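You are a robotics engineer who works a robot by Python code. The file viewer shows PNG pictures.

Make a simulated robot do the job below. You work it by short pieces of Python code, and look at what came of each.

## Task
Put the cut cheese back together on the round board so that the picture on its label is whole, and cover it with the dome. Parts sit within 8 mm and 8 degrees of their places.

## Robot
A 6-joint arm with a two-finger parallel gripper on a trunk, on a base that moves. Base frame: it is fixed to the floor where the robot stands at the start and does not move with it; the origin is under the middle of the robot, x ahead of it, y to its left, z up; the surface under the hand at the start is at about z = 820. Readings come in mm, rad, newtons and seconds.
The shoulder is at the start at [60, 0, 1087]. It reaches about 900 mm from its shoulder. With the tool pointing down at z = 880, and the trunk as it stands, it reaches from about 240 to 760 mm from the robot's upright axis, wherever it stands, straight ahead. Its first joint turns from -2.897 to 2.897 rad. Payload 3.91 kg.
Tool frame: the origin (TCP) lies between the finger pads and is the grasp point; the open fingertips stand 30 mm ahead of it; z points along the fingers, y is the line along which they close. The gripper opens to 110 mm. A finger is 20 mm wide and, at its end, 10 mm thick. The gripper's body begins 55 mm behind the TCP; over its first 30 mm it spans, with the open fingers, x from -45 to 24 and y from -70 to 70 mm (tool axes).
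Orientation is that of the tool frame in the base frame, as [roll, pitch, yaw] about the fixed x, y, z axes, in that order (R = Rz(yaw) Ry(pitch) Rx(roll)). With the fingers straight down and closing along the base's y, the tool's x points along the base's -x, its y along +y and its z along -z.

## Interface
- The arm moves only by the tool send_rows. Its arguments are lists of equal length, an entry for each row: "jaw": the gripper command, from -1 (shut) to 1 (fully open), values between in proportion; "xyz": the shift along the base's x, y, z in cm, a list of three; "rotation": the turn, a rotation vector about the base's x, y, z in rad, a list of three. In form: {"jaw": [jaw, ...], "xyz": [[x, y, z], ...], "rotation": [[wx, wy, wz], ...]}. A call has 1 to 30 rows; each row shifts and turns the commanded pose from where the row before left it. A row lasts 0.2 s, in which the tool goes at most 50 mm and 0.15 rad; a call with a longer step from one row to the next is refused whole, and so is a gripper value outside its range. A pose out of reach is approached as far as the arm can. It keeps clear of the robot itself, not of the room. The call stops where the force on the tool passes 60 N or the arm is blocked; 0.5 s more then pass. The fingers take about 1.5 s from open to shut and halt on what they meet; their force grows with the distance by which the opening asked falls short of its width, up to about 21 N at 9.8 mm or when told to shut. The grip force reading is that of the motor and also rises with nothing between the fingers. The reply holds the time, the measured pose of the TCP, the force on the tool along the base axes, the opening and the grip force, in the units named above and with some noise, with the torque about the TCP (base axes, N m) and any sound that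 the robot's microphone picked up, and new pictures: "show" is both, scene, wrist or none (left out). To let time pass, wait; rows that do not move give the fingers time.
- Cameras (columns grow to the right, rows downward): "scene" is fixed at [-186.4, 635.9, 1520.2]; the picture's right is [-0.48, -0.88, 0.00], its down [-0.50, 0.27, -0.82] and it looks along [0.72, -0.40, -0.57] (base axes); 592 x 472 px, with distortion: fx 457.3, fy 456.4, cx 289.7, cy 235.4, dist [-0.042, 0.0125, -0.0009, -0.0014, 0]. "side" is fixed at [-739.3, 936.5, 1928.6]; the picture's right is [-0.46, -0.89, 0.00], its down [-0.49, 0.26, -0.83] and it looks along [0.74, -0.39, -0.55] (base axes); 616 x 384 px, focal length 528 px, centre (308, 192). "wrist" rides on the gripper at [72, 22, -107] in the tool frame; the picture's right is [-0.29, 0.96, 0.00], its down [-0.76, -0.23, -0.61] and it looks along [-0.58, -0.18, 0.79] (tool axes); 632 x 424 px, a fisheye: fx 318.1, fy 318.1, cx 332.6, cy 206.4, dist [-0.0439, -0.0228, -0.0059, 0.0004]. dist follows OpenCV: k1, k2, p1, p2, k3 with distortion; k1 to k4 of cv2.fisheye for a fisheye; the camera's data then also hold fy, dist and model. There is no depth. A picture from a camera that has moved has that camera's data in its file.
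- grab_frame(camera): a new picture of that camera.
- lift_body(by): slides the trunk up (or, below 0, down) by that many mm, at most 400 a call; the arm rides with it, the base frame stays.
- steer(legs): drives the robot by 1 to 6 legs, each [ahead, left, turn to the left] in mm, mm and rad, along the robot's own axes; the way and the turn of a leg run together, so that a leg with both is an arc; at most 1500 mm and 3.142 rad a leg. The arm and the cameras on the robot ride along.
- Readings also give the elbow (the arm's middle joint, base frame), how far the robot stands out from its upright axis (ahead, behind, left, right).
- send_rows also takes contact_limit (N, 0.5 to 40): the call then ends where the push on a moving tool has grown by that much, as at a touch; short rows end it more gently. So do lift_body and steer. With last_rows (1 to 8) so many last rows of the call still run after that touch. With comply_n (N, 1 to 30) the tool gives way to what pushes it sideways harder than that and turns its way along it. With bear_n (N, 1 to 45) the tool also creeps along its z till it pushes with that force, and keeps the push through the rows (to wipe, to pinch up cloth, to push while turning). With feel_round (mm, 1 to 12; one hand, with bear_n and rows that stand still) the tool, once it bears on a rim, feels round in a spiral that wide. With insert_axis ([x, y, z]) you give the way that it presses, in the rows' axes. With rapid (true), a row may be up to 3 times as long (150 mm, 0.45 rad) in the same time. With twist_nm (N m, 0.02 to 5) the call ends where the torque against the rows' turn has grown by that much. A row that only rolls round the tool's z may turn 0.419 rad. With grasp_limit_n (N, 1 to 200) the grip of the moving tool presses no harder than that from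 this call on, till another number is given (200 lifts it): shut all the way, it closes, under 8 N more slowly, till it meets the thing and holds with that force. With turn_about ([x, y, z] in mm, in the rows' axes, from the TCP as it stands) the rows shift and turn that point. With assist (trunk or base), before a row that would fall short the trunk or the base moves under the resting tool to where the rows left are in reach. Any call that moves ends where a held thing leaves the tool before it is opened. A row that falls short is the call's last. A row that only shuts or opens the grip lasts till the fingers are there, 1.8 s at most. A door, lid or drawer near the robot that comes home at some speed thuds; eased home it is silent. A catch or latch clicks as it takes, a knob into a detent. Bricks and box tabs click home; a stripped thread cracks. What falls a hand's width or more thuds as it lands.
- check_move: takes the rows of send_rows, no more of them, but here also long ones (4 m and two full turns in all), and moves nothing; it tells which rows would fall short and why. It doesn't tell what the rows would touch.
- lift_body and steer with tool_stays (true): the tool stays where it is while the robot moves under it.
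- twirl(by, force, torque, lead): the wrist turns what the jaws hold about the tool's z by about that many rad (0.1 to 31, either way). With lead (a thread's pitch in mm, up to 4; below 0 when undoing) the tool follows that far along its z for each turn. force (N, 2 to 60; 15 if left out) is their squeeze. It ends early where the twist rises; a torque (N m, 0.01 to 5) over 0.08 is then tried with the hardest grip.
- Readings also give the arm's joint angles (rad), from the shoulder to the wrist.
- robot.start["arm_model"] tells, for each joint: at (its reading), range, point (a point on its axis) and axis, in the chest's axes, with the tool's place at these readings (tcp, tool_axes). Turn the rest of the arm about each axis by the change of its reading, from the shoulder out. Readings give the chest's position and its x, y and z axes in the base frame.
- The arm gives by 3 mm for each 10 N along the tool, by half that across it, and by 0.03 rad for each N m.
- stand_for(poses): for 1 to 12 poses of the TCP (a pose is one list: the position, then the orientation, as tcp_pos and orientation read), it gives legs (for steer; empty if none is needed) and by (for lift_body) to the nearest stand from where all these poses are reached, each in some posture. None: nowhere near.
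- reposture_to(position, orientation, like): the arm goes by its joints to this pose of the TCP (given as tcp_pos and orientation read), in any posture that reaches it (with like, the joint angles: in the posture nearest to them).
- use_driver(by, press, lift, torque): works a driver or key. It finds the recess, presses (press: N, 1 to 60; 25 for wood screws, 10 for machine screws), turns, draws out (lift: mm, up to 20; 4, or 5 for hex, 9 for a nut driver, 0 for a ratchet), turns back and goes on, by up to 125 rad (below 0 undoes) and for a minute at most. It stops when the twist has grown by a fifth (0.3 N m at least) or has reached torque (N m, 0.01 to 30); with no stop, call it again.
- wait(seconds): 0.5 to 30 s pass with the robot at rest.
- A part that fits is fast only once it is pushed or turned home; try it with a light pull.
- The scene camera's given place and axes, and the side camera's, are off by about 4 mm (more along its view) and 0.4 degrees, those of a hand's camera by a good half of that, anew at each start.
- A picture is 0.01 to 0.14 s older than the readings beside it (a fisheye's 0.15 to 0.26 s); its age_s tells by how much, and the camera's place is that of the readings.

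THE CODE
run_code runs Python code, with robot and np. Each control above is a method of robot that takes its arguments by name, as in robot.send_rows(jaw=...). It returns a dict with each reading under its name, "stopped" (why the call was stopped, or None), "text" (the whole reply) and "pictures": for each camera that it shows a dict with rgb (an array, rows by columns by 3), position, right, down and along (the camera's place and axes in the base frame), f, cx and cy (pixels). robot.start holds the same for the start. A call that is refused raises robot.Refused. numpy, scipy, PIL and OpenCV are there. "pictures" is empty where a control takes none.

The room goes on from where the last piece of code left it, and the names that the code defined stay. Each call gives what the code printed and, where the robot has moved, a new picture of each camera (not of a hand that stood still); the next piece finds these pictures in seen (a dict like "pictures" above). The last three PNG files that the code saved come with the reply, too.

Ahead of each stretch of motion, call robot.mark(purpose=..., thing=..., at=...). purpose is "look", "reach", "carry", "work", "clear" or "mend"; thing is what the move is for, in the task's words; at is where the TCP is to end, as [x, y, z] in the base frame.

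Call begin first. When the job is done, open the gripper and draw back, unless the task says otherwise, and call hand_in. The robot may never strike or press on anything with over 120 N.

Request:
begin()

```text
The code runs in /workdir/runs/start0.
time_s: 0.0
tcp_pos: [436.2, -154.6, 1067.5]
orientation: [-3.141, 0.0, 3.142]
contact_force: [-1.0, -0.1, 0.1]
ft_torque: [-0.01, 0.02, -0.01]
grip_width: 109.9
gripper_force: 0.0
joint angles: [0.393, 0.391, 0.0, 1.593, 0.0, 1.157, -0.393]
elbow: [162.8, -42.6, 1435.0]
trunk travel left (down, up): [-527.0, 63.0]
robot x, y, heading: [-2.2, 2.6, 0.001]
stands out: [488.0, 296.0, 296.0, 296.0]
chest position: [1.4, -0.1, 1086.9]
chest axes: [[1.0, 0.0, -0.0005], [0.0, 1.0, -0.0001], [0.0005, 0.0001, 1.0]]
at 0 s; pictures: scene, wrist, side
```

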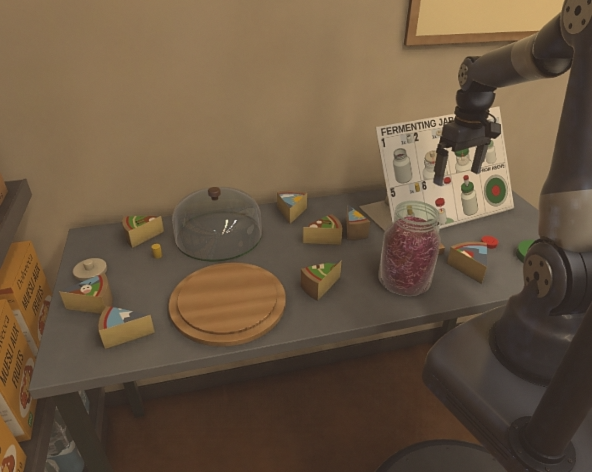

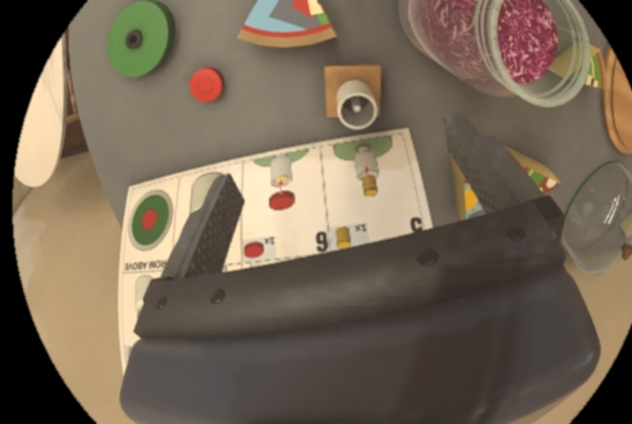

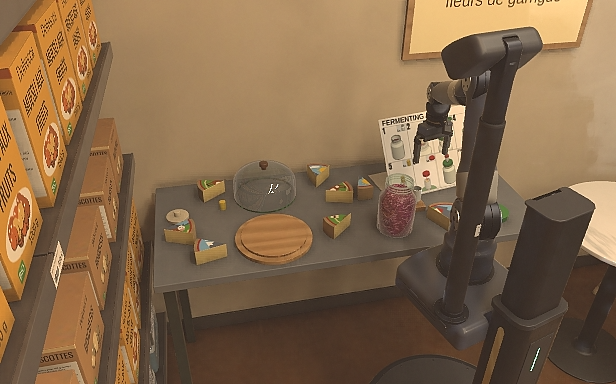

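```python
from PIL import Image
import cv2
s=robot.start
print({k:v for k,v in s.items() if k not in('pictures','text')})
for k,p in s['pictures'].items():
    print(k,{a:b for a,b in p.items() if a!='rgb'})
im=s['pictures']['scene']['rgb']
def crop(im,x0,y0,x1,y1,z,name):
    c=cv2.resize(im[y0:y1,x0:x1],None,fx=z,fy=z,interpolation=cv2.INTER_CUBIC)
    Image.fromarray(c).save(name)
crop(im,40,170,300,370,5,'a.png')
crop(im,260,170,540,330,5,'b.png')
```

```text
{'stopped': None, 'time_s': 0.0, 'tcp_pos': [436.2, -154.6, 1067.5], 'orientation': [-3.141, 0.0, 3.142], 'contact_force': [-1.0, -0.1, 0.1], 'ft_torque': [-0.01, 0.02, -0.01], 'grip_width': 109.9, 'gripper_force': 0.0, 'joint angles': [0.393, 0.391, 0.0, 1.593, 0.0, 1.157, -0.393], 'elbow': [162.8, -42.6, 1435.0], 'trunk travel left (down, up)': [-527.0, 63.0], 'robot x, y, heading': [-2.2, 2.6, 0.001], 'stands out': [488.0, 296.0, 296.0, 296.0], 'chest position': [1.4, -0.1, 1086.9], 'chest axes': [[1.0, 0.0, -0.0005], [0.0, 1.0, -0.0001], [0.0005, 0.0001, 1.0]], 'arm_model': {'at': [0.3934, 0.3913, 0.0, 1.59349, 0.0, 1.1568, -0.39357], 'range': [[-2.86234, 2.86234], [-1.46608, 2.05949], [0.0, 0.0], [0.03491, 2.6529], [-2.86234, 2.86234], [-2.00713, 2.00713], [-3.00197, 3.00197]], 'point': [[59.5, -0.1, -165.4], [59.4, -0.1, 0.2], [97.9, -16.1, 101.2], [161.9, -42.8, 348.2], [241.7, -75.9, 277.5], [434.9, -156.1, 185.7], [435.0, -156.0, 115.7]], 'axis': [[0.0005, 0.0001, -1.0], [0.3834, 0.9236, 0.0003], [0.0, 0.0, 0.0], [0.3834, 0.9236, 0.0003], [0.8458, -0.351, -0.4018], [0.3834, 0.9236, 0.0003], [0.0006, 0.0001, -1.0]], 'slides': [False, False, False, False, False, False, False], 'tcp': [435.0, -156.0, -19.3], 'tool_axes': [[-1.0, -0.0001, -0.0006], [-0.0001, 1.0, 0.0001], [0.0006, 0.0001, -1.0]]}}
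scene {'position': array([-186.4,  635.9, 1520.2]), 'right': array([-0.4826, -0.8759,  0.    ]), 'down': array([-0.4968,  0.2737, -0.8236]), 'along': array([ 0.7214, -0.3974, -0.5672]), 'f': 457.3, 'cx': 289.7, 'cy': 235.4, 'fy': 456.4, 'dist': array([-0.042 ,  0.0125, -0.0009, -0.0014,  0.    ]), 'model': 'radial', 'age_s': 0.02}
wrist {'position': array([ 364.7, -134.4, 1172.8]), 'right': array([ 2.886e-01,  9.575e-01, -6.000e-04]), 'down': array([ 0.761, -0.229,  0.607]), 'along': array([ 0.5811, -0.1757, -0.7947]), 'f': 318.1, 'cx': 332.6, 'cy': 206.4, 'fy': 318.1, 'dist': array([-0.0439, -0.0228, -0.0059,  0.0004]), 'model': 'fisheye', 'age_s': 0.19}
side {'position': array([-739.3,  936.5, 1928.6]), 'right': array([-0.4629, -0.8864,  0.    ]), 'down': array([-0.4897,  0.2557, -0.8336]), 'along': array([ 0.7389, -0.3859, -0.5524]), 'f': 527.5, 'cx': 308.0, 'cy': 192.0, 'age_s': 0.042}
at 0 s; pictures: a.png, b.png
```

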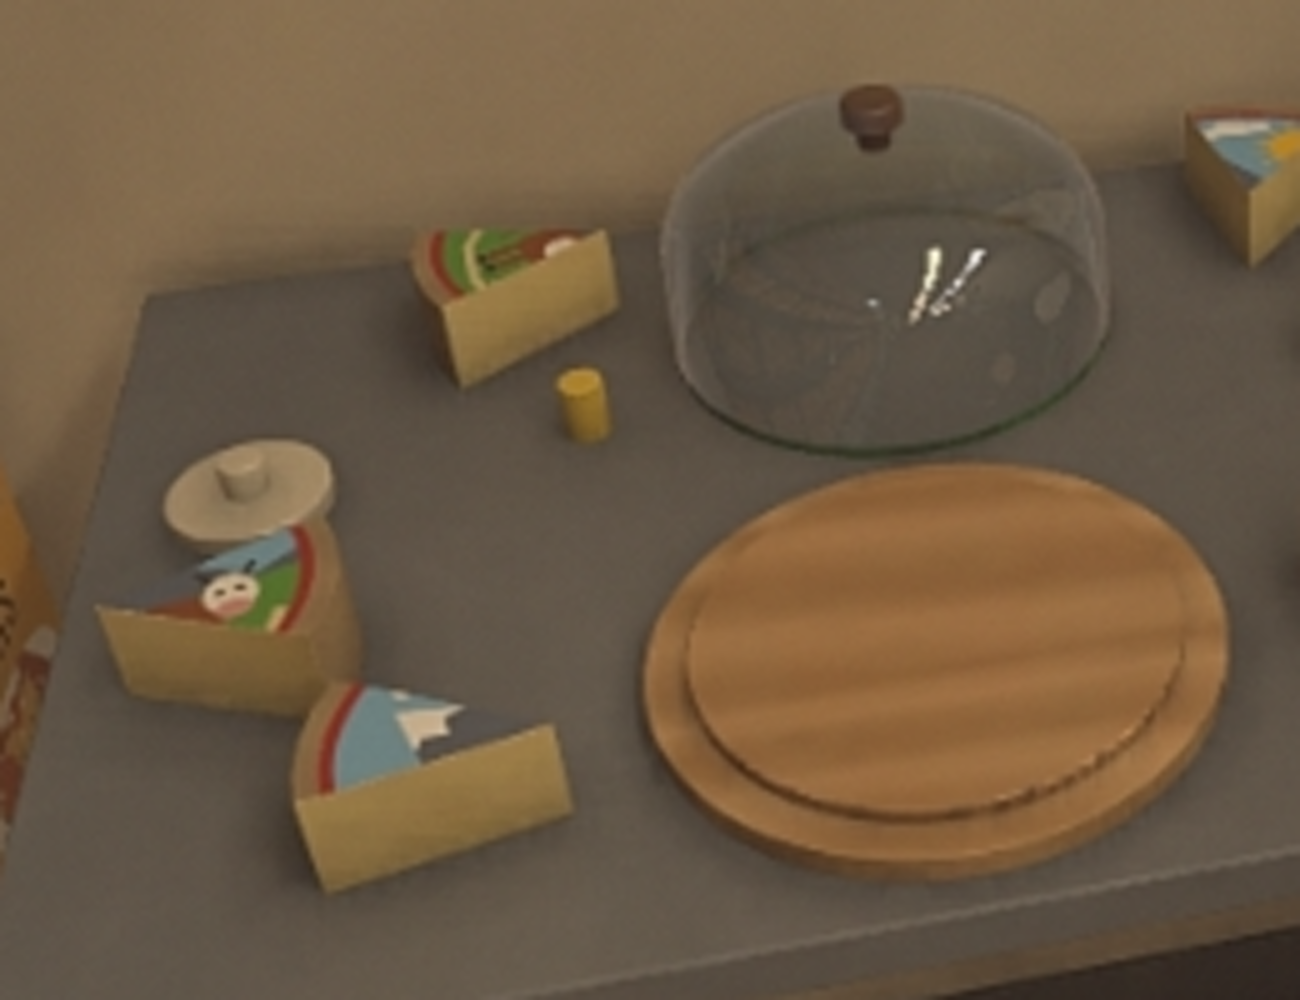

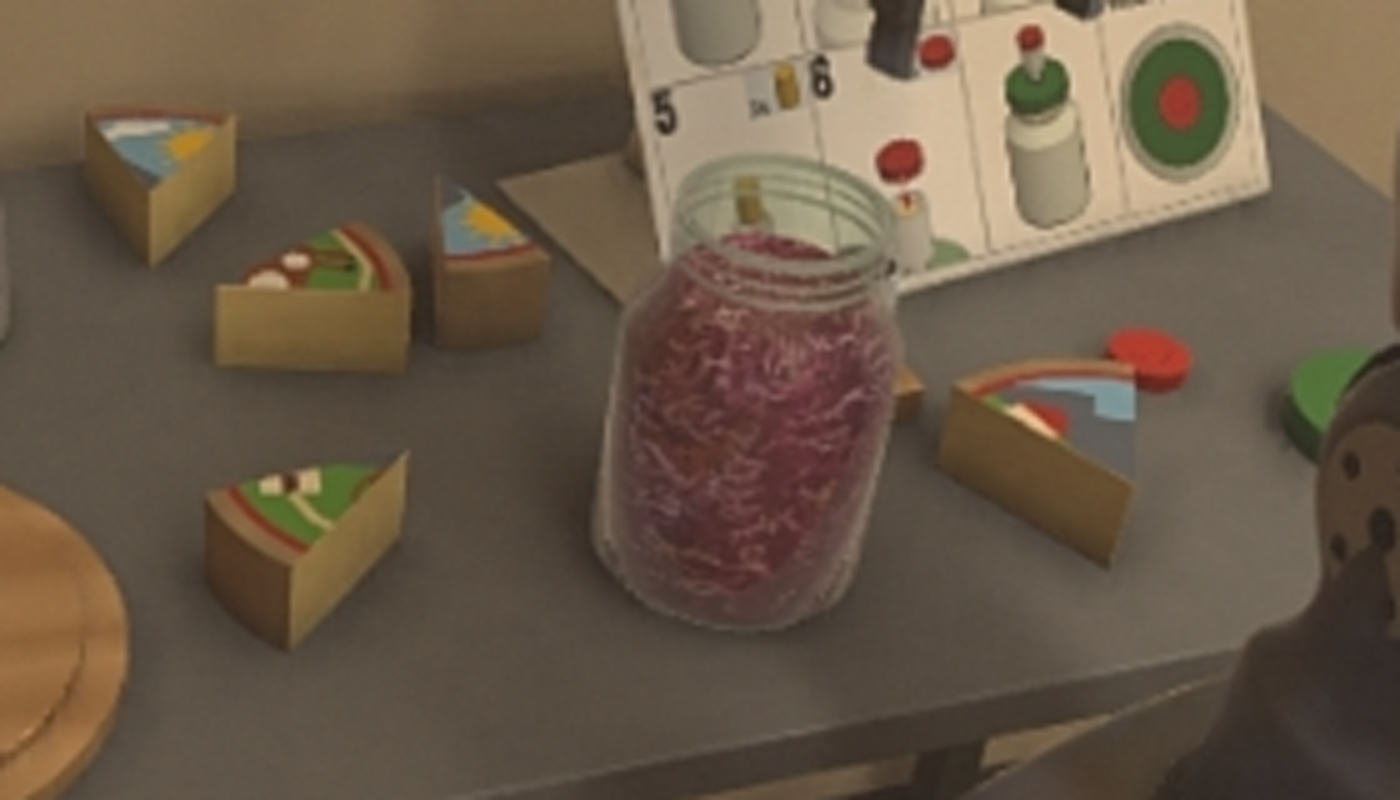

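```python
from scipy.spatial.transform import Rotation as Rot
from scipy.optimize import least_squares
def gf(c):
    r=robot.grab_frame(camera=c)
    return r['pictures'][c] if 'pictures' in r else r
def avg(c,n=8):
    ps=[gf(c) for i in range(n)]
    p=dict(ps[-1]); p['rgb']=np.clip(np.mean([q['rgb'].astype(float) for q in ps],0)+.5,0,255).astype(np.uint8)
    for k in('position','right','down','along'): p[k]=np.mean([q[k] for q in ps],0)
    return p
def camR(c):
    R=np.array([c['right'],c['down'],c['along']],float)
    u,s_,v=np.linalg.svd(R); return u@v
def proj(c,P):
    P=np.asarray(P,float); q=(P-c['position'])@camR(c).T
    x=q[...,0]/q[...,2]; y=q[...,1]/q[...,2]
    m=c.get('model')
    if m=='fisheye':
        rr=np.hypot(q[...,0],q[...,1]); th=np.arctan2(rr,q[...,2]); k=c['dist']
        td=th*(1+k[0]*th**2+k[1]*th**4+k[2]*th**6+k[3]*th**8)
        x=q[...,0]/np.maximum(rr,1e-9)*td; y=q[...,1]/np.maximum(rr,1e-9)*td
    elif m=='radial':
        k1,k2,p1,p2,k3=c['dist']; r2=x*x+y*y; d=1+k1*r2+k2*r2**2+k3*r2**3
        x,y=x*d+2*p1*x*y+p2*(r2+2*x*x), y*d+p1*(r2+2*y*y)+2*p2*x*y
    return np.stack([c['f']*x+c['cx'],c.get('fy',c['f'])*y+c['cy']],-1)
def ray(c,uv):
    uv=np.asarray(uv,float).reshape(-1,1,2)
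    K=np.array([[c['f'],0,c['cx']],[0,c.get('fy',c['f']),c['cy']],[0,0,1]])
    m=c.get('model')
    if m=='fisheye': n=cv2.fisheye.undistortPoints(uv,K,np.array(c['dist'],float))
    elif m=='radial': n=cv2.undistortPoints(uv,K,np.array(c['dist'],float))
    else: n=cv2.undistortPoints(uv,K,np.zeros(5))
    n=n.reshape(-1,2); d=np.c_[n,np.ones(len(n))]@camR(c)
    return d/np.linalg.norm(d,axis=1,keepdims=True)
def onz(c,uv,z):
    d=ray(c,uv); t=(z-c['position'][2])/d[:,2]
    return c['position']+d*t[:,None]
def ortho(c,x0,x1,y0,y1,z,res):
    # up = +x, left = +y
    xs=np.arange(x1,x0,-res); ys=np.arange(y1,y0,-res)
    X,Y=np.meshgrid(xs,ys,indexing='ij')
    uv=proj(c,np.stack([X,Y,np.full_like(X,z,dtype=float)],-1)).astype(np.float32)
    return cv2.remap(c['rgb'],uv[...,0],uv[...,1],cv2.INTER_CUBIC)
def grid(im,x0,x1,y0,y1,res,st=50):
    im=im.copy()
    for x in np.arange(np.ceil(x0/st)*st,x1,st):
        r=int(round((x1-x)/res)); cv2.line(im,(0,r),(12,r),(255,255,255),1); cv2.putText(im,str(int(x)),(14,r+4),0,0.4,(255,255,255))
        for y in np.arange(np.ceil(y0/st)*st,y1,st):
            cc=int(round((y1-y)/res)); cv2.circle(im,(cc,r),1,(0,255,255),-1)
    for y in np.arange(np.ceil(y0/st)*st,y1,st):
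        cc=int(round((y1-y)/res)); cv2.line(im,(cc,0),(cc,12),(255,255,255),1); cv2.putText(im,str(int(y)),(cc-12,24),0,0.4,(255,255,255))
    return im
def save(im,n): Image.fromarray(im).save(n)
S0=avg('scene',12); D0=avg('side',12); W0=avg('wrist',6)
print(robot.wait.__doc__)
# vertical edges: top / bottom
ed=[((40+553/5,170+725/5),(40+573/5,170+811/5)),((40+297/5,170+802/5),(40+328/5,170+892/5)),((260+291/5,170+565/5),(260+289/5,170+650/5)),((40+441/5,170+305/5),(40+463/5,170+388/5))]
for t,b in ed:
    B=onz(S0,np.array(b)-.4,820)[0]
    zz=np.arange(830,900,.5); e=[np.linalg.norm(proj(S0,[B[0],B[1],z])-(np.array(t)-.4)) for z in zz]
    print(B,zz[np.argmin(e)],min(e))
save(grid(ortho(S0,200,850,-400,800,868,0.8),200,850,-400,800,0.8),'a.png')
save(grid(ortho(S0,200,850,-400,800,820,0.8),200,850,-400,800,0.8),'b.png')
crop(D0['rgb'],140,140,540,300,4,'c.png')
```

```text
None
[530.16361337 561.7046775  820.        ] 869.5 0.21215198285584053
[533.38161265 660.1497959  820.        ] 871.5 0.08954560003440531
[451.14389385 213.64902233 820.        ] 870.0 0.4069536959752779
[854.62571348 531.73260779 820.        ] 872.5 0.3779159911883607
at 0 s; pictures: a.png, b.png, c.png
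```

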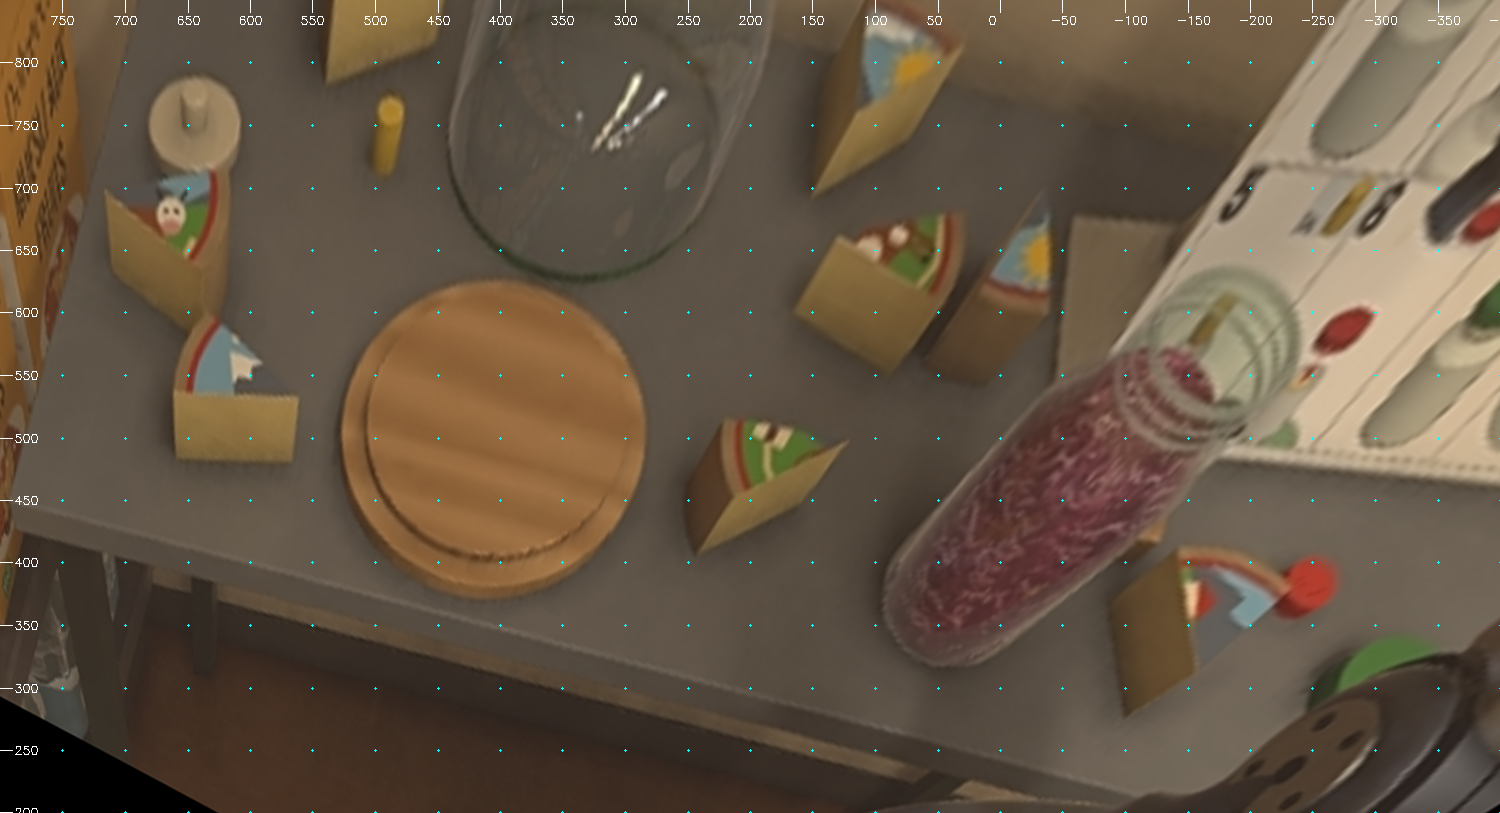

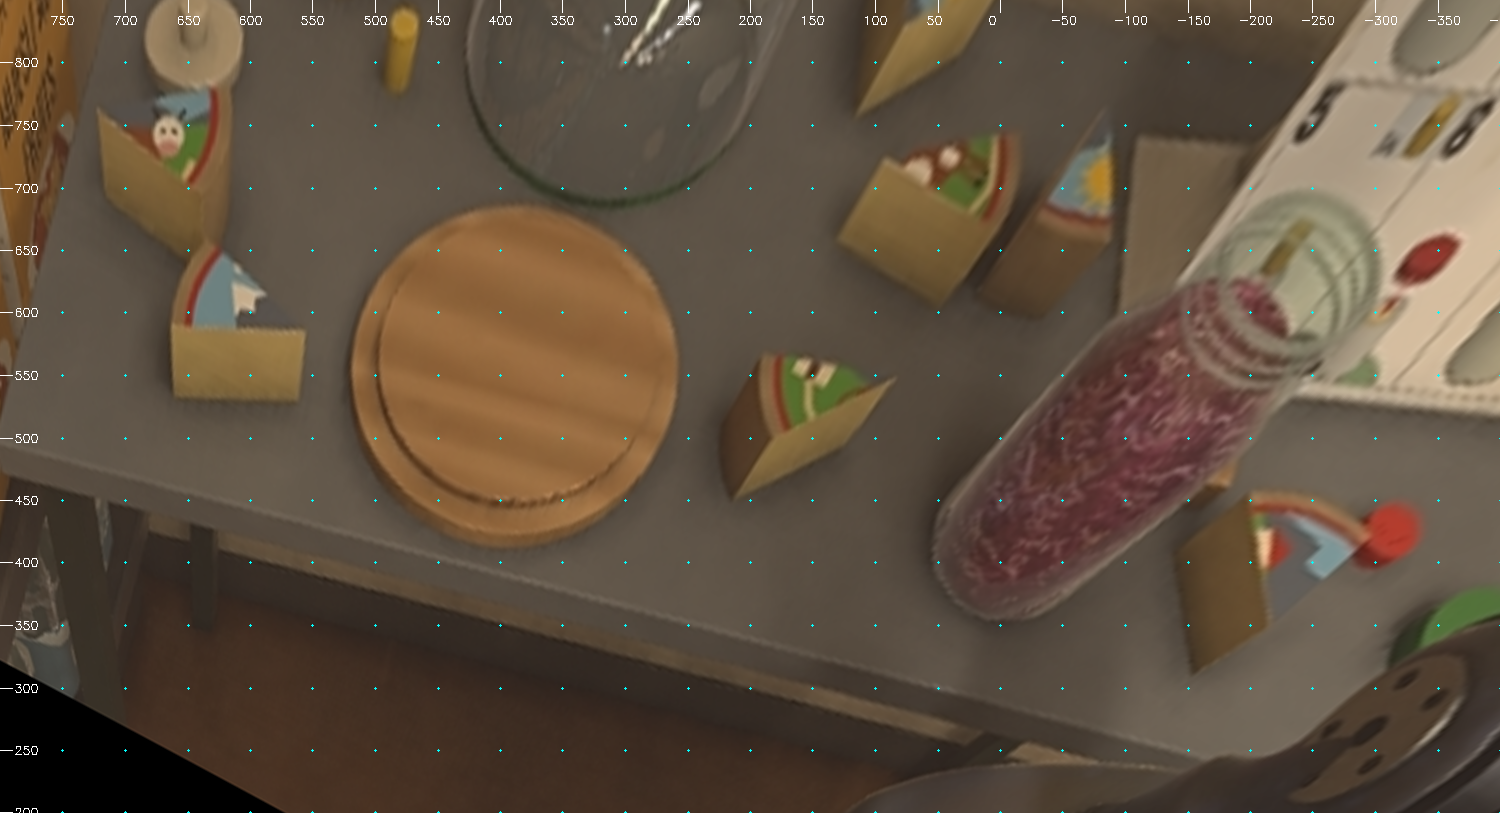

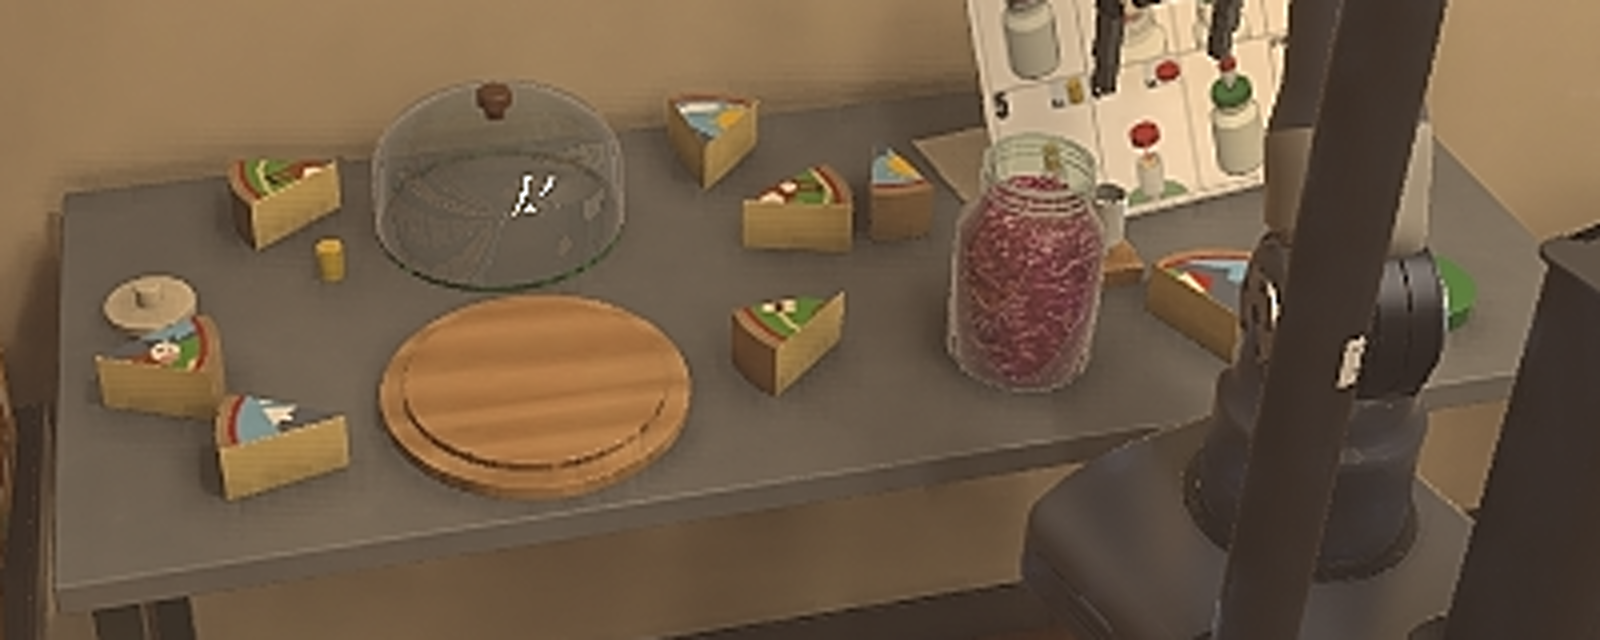

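```python
cs={'A':(555,615),'B':(680,660),'C':(835,505),'D':(790,75),'E':(650,70),'F':(645,-20),'G':(492,180),'H':(370,-180)}
tiles=[]
for k,(x,y) in cs.items():
    t=ortho(S0,x-70,x+70,y-70,y+70,870.5,0.35)
    t=np.clip(t*1.35,0,255).astype(np.uint8)
    cv2.putText(t,k,(5,25),0,0.8,(255,255,255),2); tiles.append(t[:400,:400])
save(np.vstack([np.hstack(tiles[:4]),np.hstack(tiles[4:])]),'a.png')
tiles=[]
for k,(x,y) in cs.items():
    t=ortho(D0,x-70,x+70,y-70,y+70,870.5,0.35)
    t=np.clip(t*1.2,0,255).astype(np.uint8)
    cv2.putText(t,k,(5,25),0,0.8,(255,255,255),2); tiles.append(t[:400,:400])
save(np.vstack([np.hstack(tiles[:4]),np.hstack(tiles[4:])]),'b.png')
save(grid(ortho(W0,250,750,-400,300,870.5,0.5),250,750,-400,300,0.5),'c.png')
```

```text
at 0 s; pictures: a.png, b.png, c.png
```

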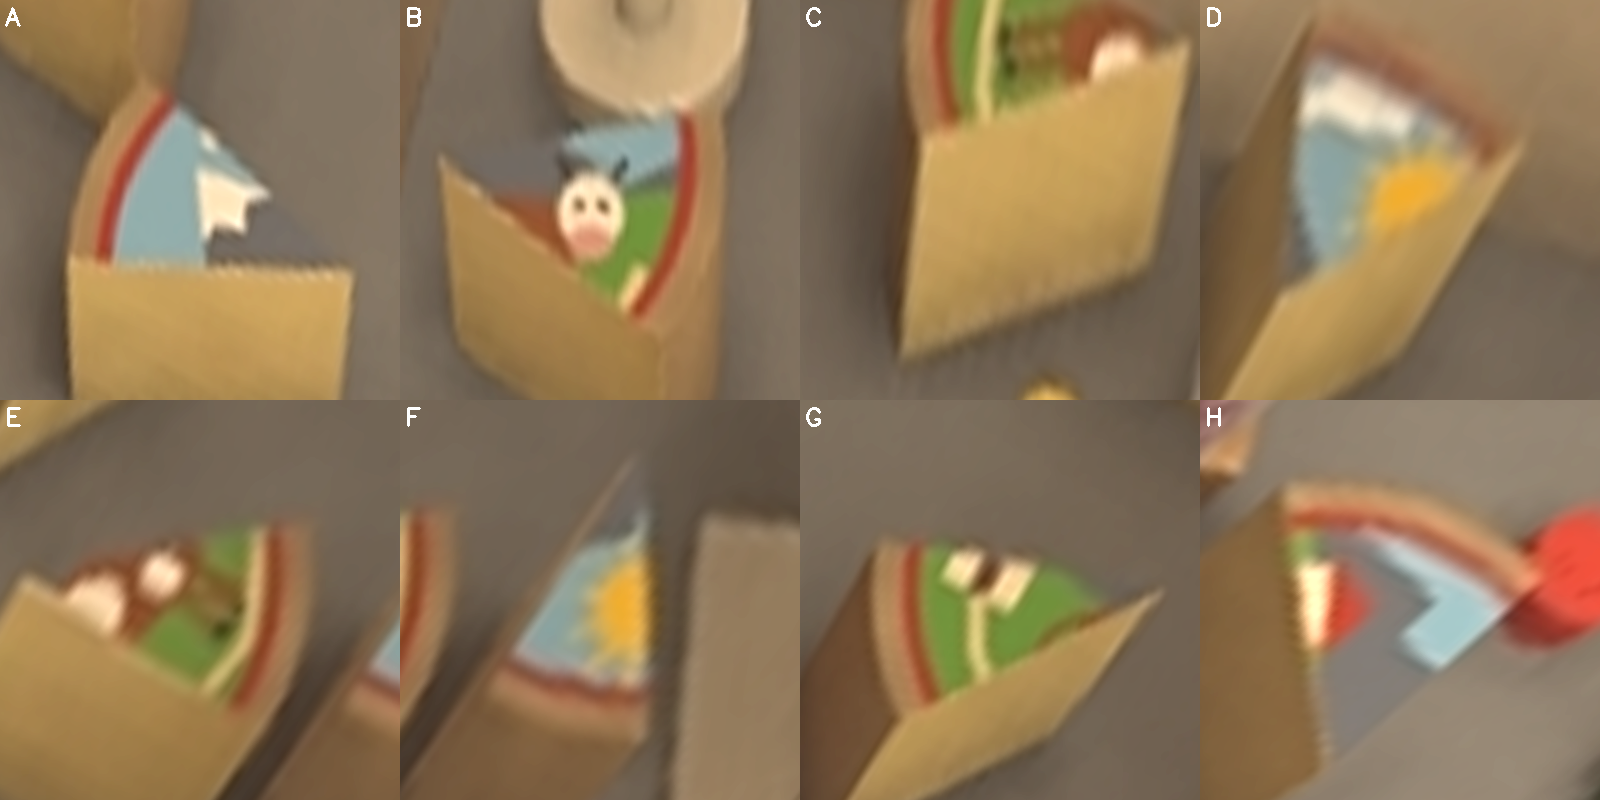

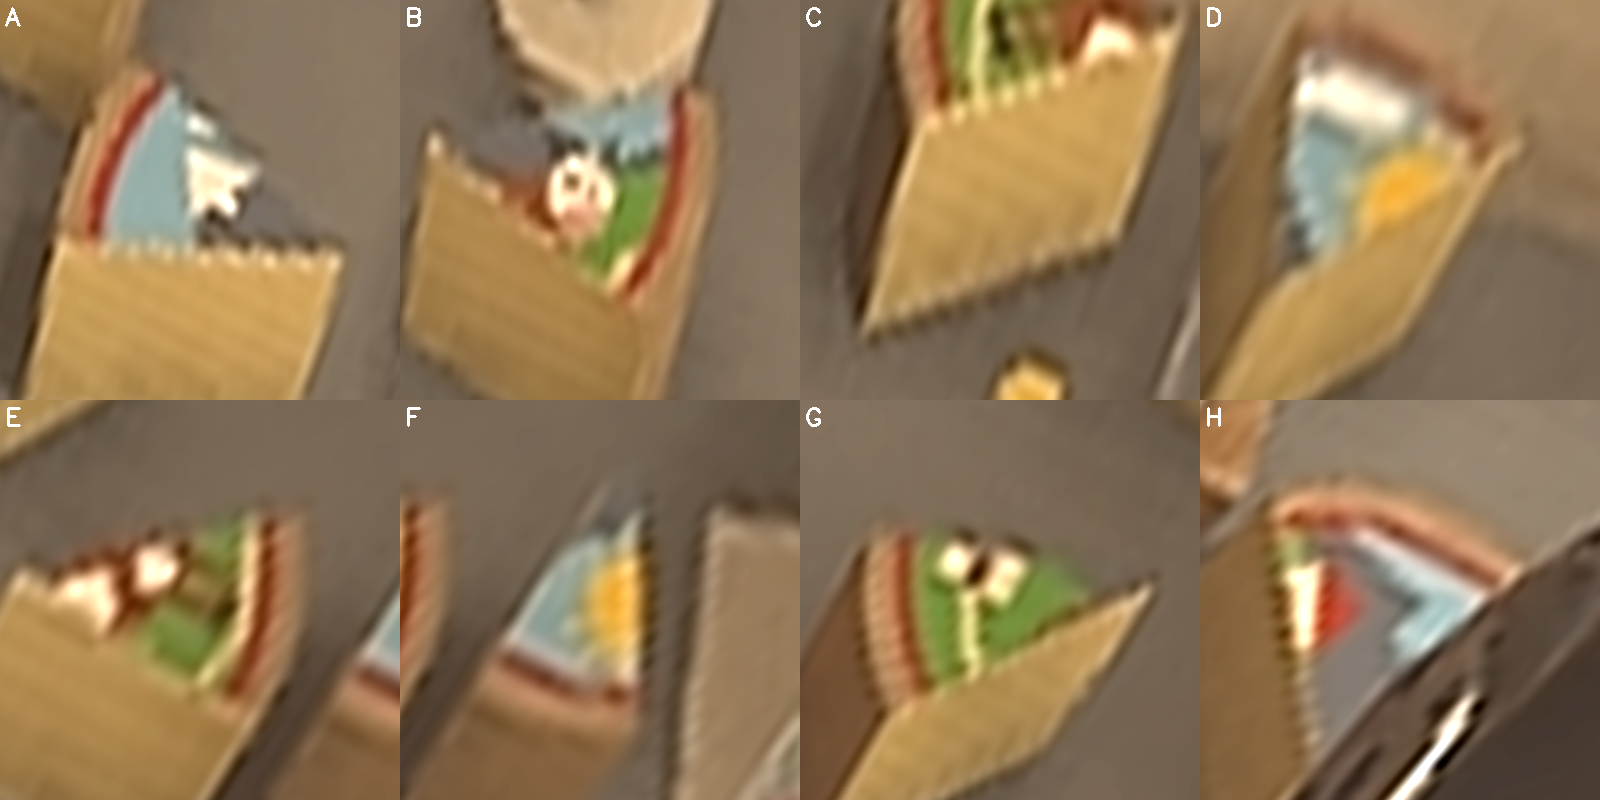

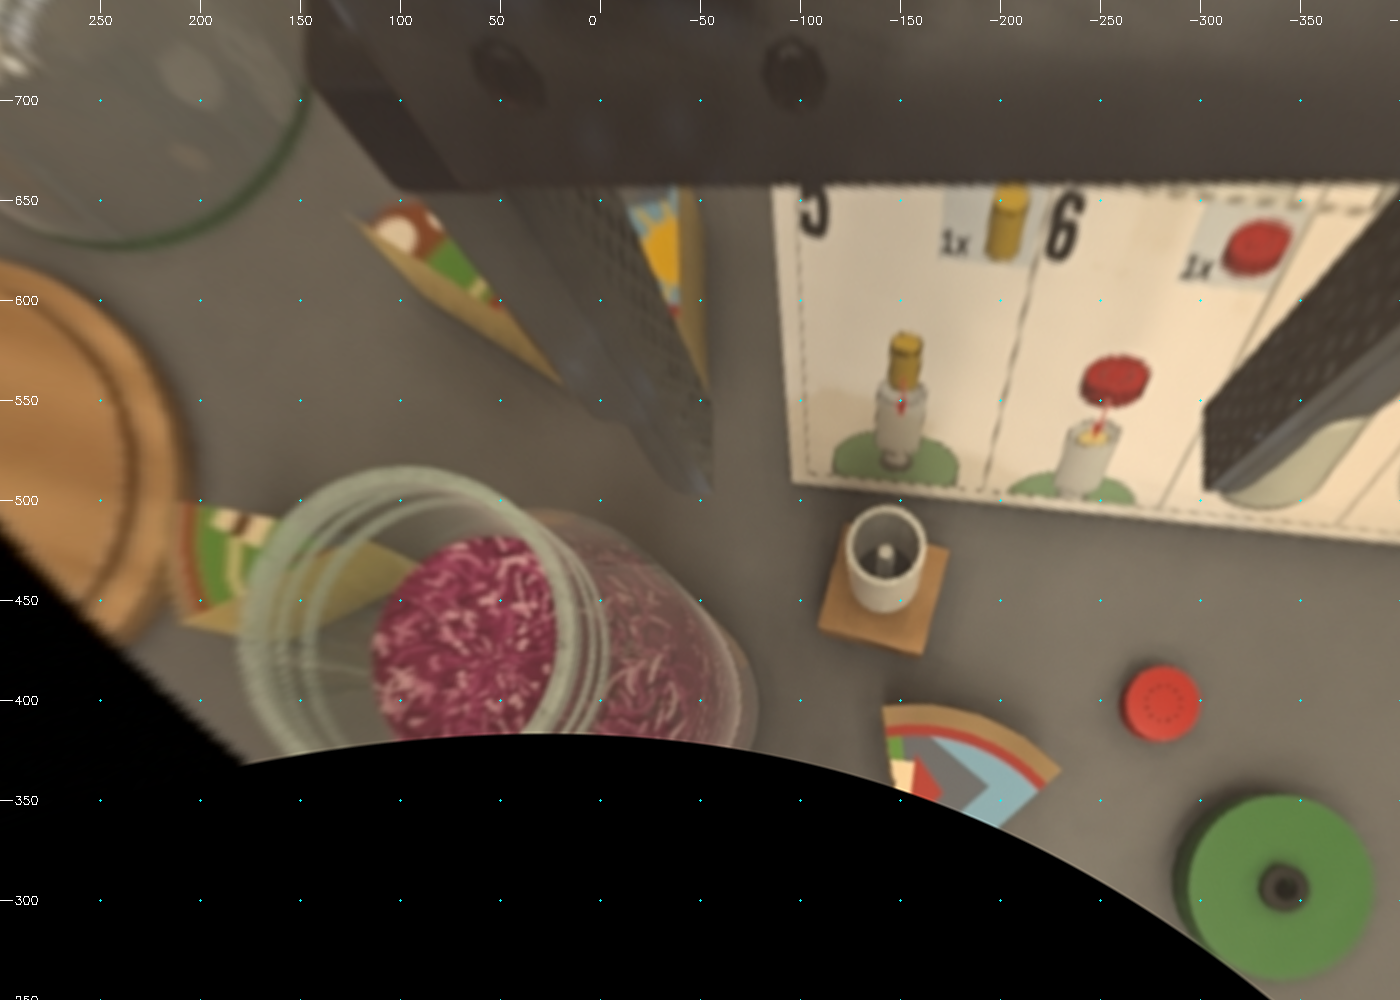

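```python
cs['C']=(865,505)
t=ortho(S0,865-70,865+70,505-70,505+70,870.5,0.35); save(np.clip(t*1.35,0,255).astype(np.uint8),'b.png')
pts={'A':[(352,273),(70,258),(148,78)],'B':[(40,155),(320,105),(260,338)],'C':[(388,40+86),(122,140+86),(115,10)],'D':[(82,293),(112,15),(325,135)],
'E':[(22,178),(315,120),(262,322)],'F':[(235,55),(88,292),(240,340)],'G':[(362,190),(80,140),(100,318)],'H':[(130,365),(85,85),(338,170)]}
WS={}
for k,p in pts.items():
    x,y=cs[k]; P=np.array([[x+70-r*.35,y+70-c*.35] for c,r in p])
    a=[np.arctan2(*(P[i]-P[0])[::-1]) for i in(1,2)]
    d=(a[1]-a[0]+np.pi)%(2*np.pi)-np.pi
    WS[k]=dict(ap=P[0],th=a[0]+d/2,w=abs(d))
    print(k,P[0],np.degrees(a[0]+d/2).round(1),np.degrees(abs(d)).round(1),np.linalg.norm(P[1:]-P[0],axis=1).round(1))
print(sum(np.degrees(w['w']) for w in WS.values()))
def wheel(order,WS,cams,z=870.5,R=101,res=0.3,start=0,gain=1.35):
    g=np.arange(R+3,-R-3,-res); X,Y=np.meshgrid(g,g,indexing='ij')
    out=np.zeros(X.shape+(3,),np.uint8); A=np.arctan2(Y,X); r=np.hypot(X,Y)
    tot=sum(WS[k]['w'] for k in order); a0=start
    for k in order:
        w=WS[k]; ww=w['w']*2*np.pi/tot; mid=a0+ww/2
        da=(A-mid+np.pi)%(2*np.pi)-np.pi; m=(abs(da)<ww/2)&(r<R)
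        aa=w['th']+da*w['w']/ww
        P=np.stack([w['ap'][0]+r*np.cos(aa),w['ap'][1]+r*np.sin(aa),np.full_like(r,w.get('z',z))],-1)
        c=cams[k] if 'rgb' not in cams else cams
        uv=proj(c,P).astype(np.float32)
        im=cv2.remap(c['rgb'],uv[...,0],uv[...,1],cv2.INTER_CUBIC)
        out[m]=np.clip(im[m]*gain,0,255)
        cv2.putText(out,k,(int((R+3-93*np.sin(mid))/res),int((R+3-93*np.cos(mid))/res)),0,0.6,(255,255,255),2)
        a0+=ww
    return out
save(np.hstack([wheel('ADFBCEGH'[::-1],WS,S0),wheel('AFDBECGH',WS,S0)]),'a.png')
```

```text
A [529.45 561.8 ] 66.6 40.7 [98.8 98.8]
B [695.75 716.  ] -104.8 49.9 [ 99.6 100.2]
C [890.9 439.2] 88.8 43.6 [ 99.5 103.8]
D [757.45 116.3 ] -31.6 50.8 [ 97.9 101.4]
E [657.7 132.3] -99.9 42.2 [104.5  98. ]
F [695.75 -32.25] 164.6 32.8 [97.6 99.8]
G [495.5 123.3] 98.0 36.1 [100.2 102.1]
H [ 312.25 -155.5 ] -18.9 56.0 [99.3 99.8]
352.0202273808078
at 0 s; pictures: b.png, a.png
```

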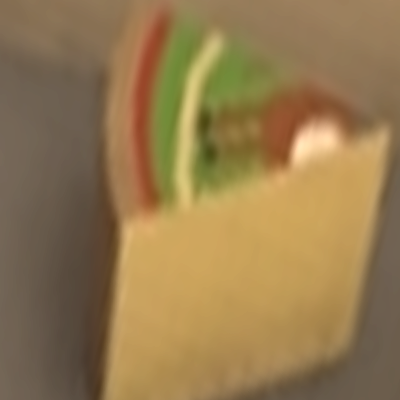

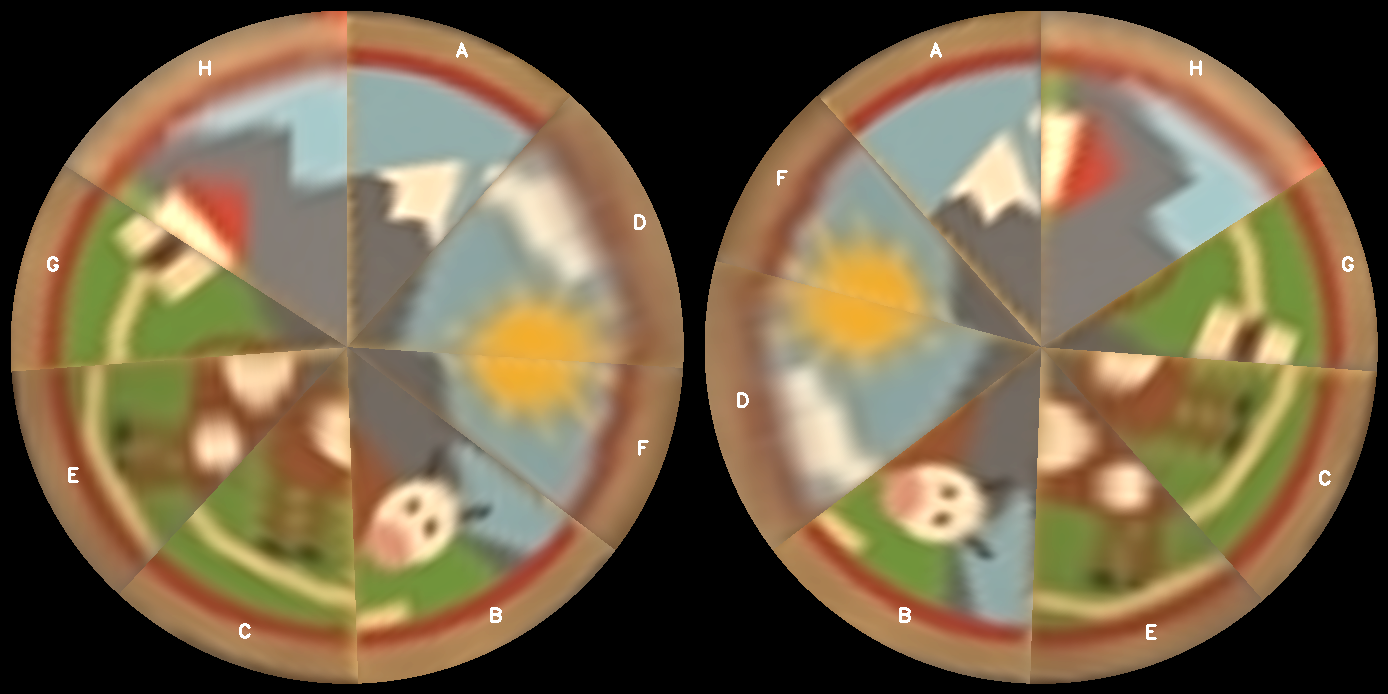

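```python
save(wheel('HGCEBFDA',WS,S0,res=0.25,start=0.5),'a.png')
crop(S0['rgb'],160,175,300,355,7,'b.png')
crop(D0['rgb'],220,150,330,275,9,'c.png')
```

```text
at 0 s; pictures: a.png, b.png, c.png
```

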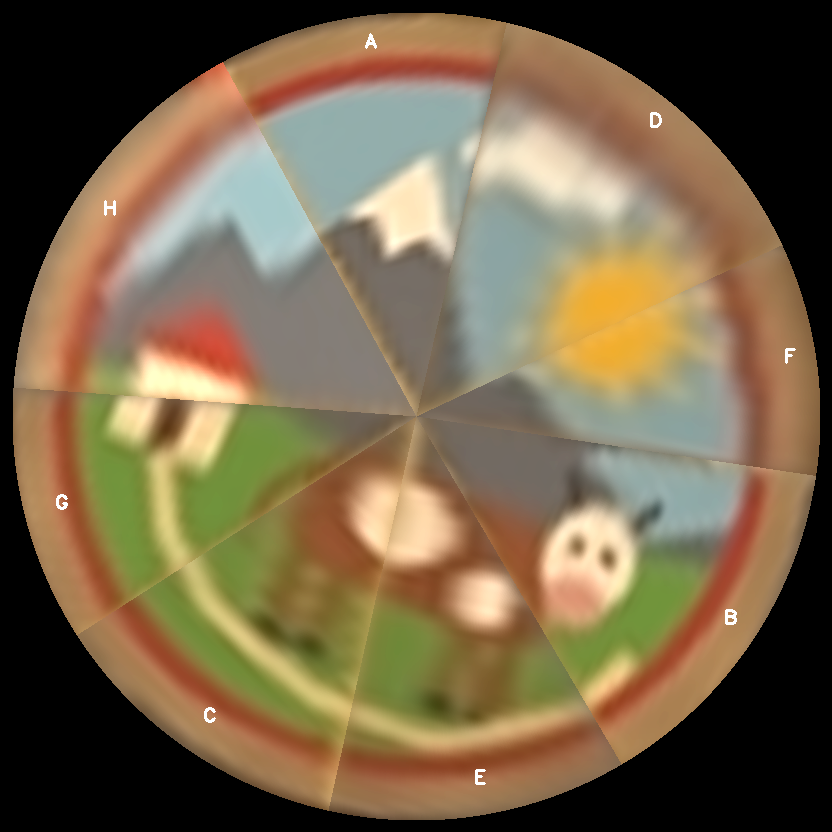

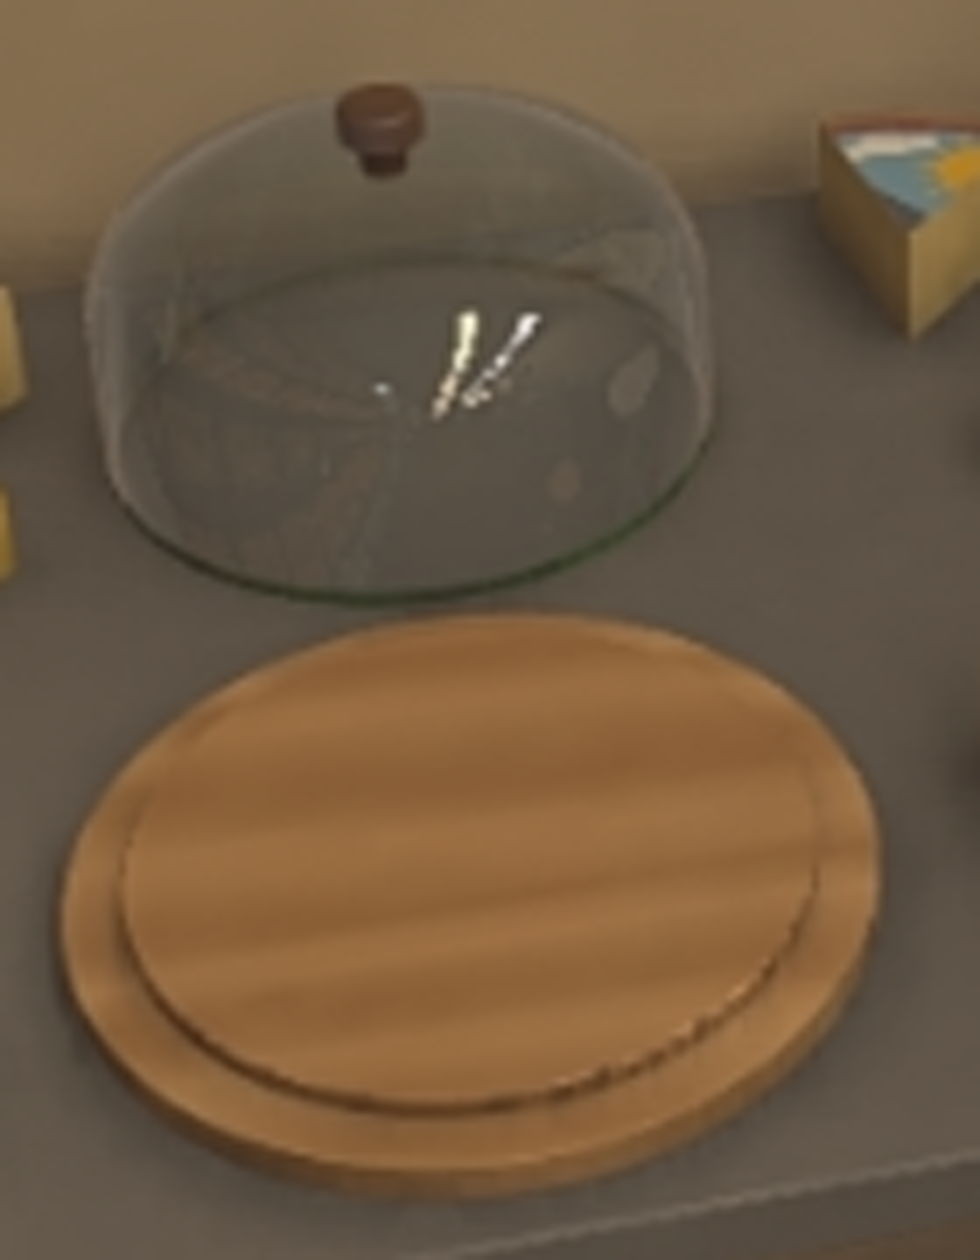

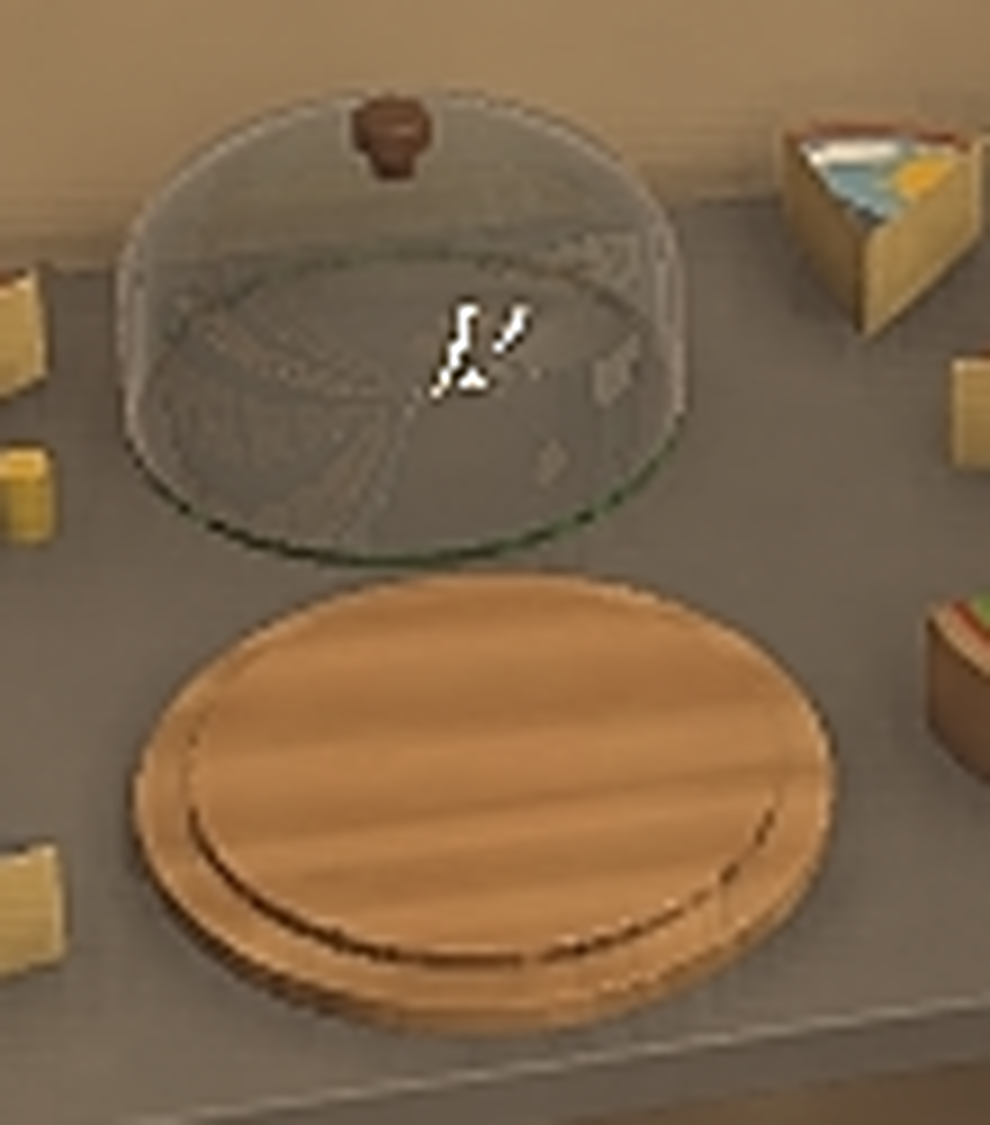

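```python
def tri(obs):
    A=np.zeros((3,3)); b=np.zeros(3)
    for c,uv in obs:
        d=ray(c,uv)[0]; M=np.eye(3)-np.outer(d,d); A+=M; b+=M@c['position']
    P=np.linalg.solve(A,b)
    return P.round(1),[np.round(proj(c,P)-uv,1) for c,uv in obs]
g=lambda im,k=1.8: np.clip(255*(im/255.)**(1/k),0,255).astype(np.uint8)
crop(g(S0['rgb']),380,220,592,472,5,'a.png')
crop(g(D0['rgb']),340,170,616,384,5,'b.png')
crop(g(W0['rgb'],1.5),100,80,632,380,3,'c.png')
for uv in [(31,390),(250,350),(480,307),(70,229),(180,218),(350,196)]:
    print(uv,onz(S0,uv,820).round(0))
```

```text
(31, 390) [[494. 800. 820.]]
(250, 350) [[390. 408. 820.]]
(480, 307) [[255. -89. 820.]]
(70, 229) [[1025.  664.  820.]]
(180, 218) [[933. 378. 820.]]
(350, 196) [[ 803. -122.  820.]]
at 0 s; pictures: a.png, b.png, c.png
```

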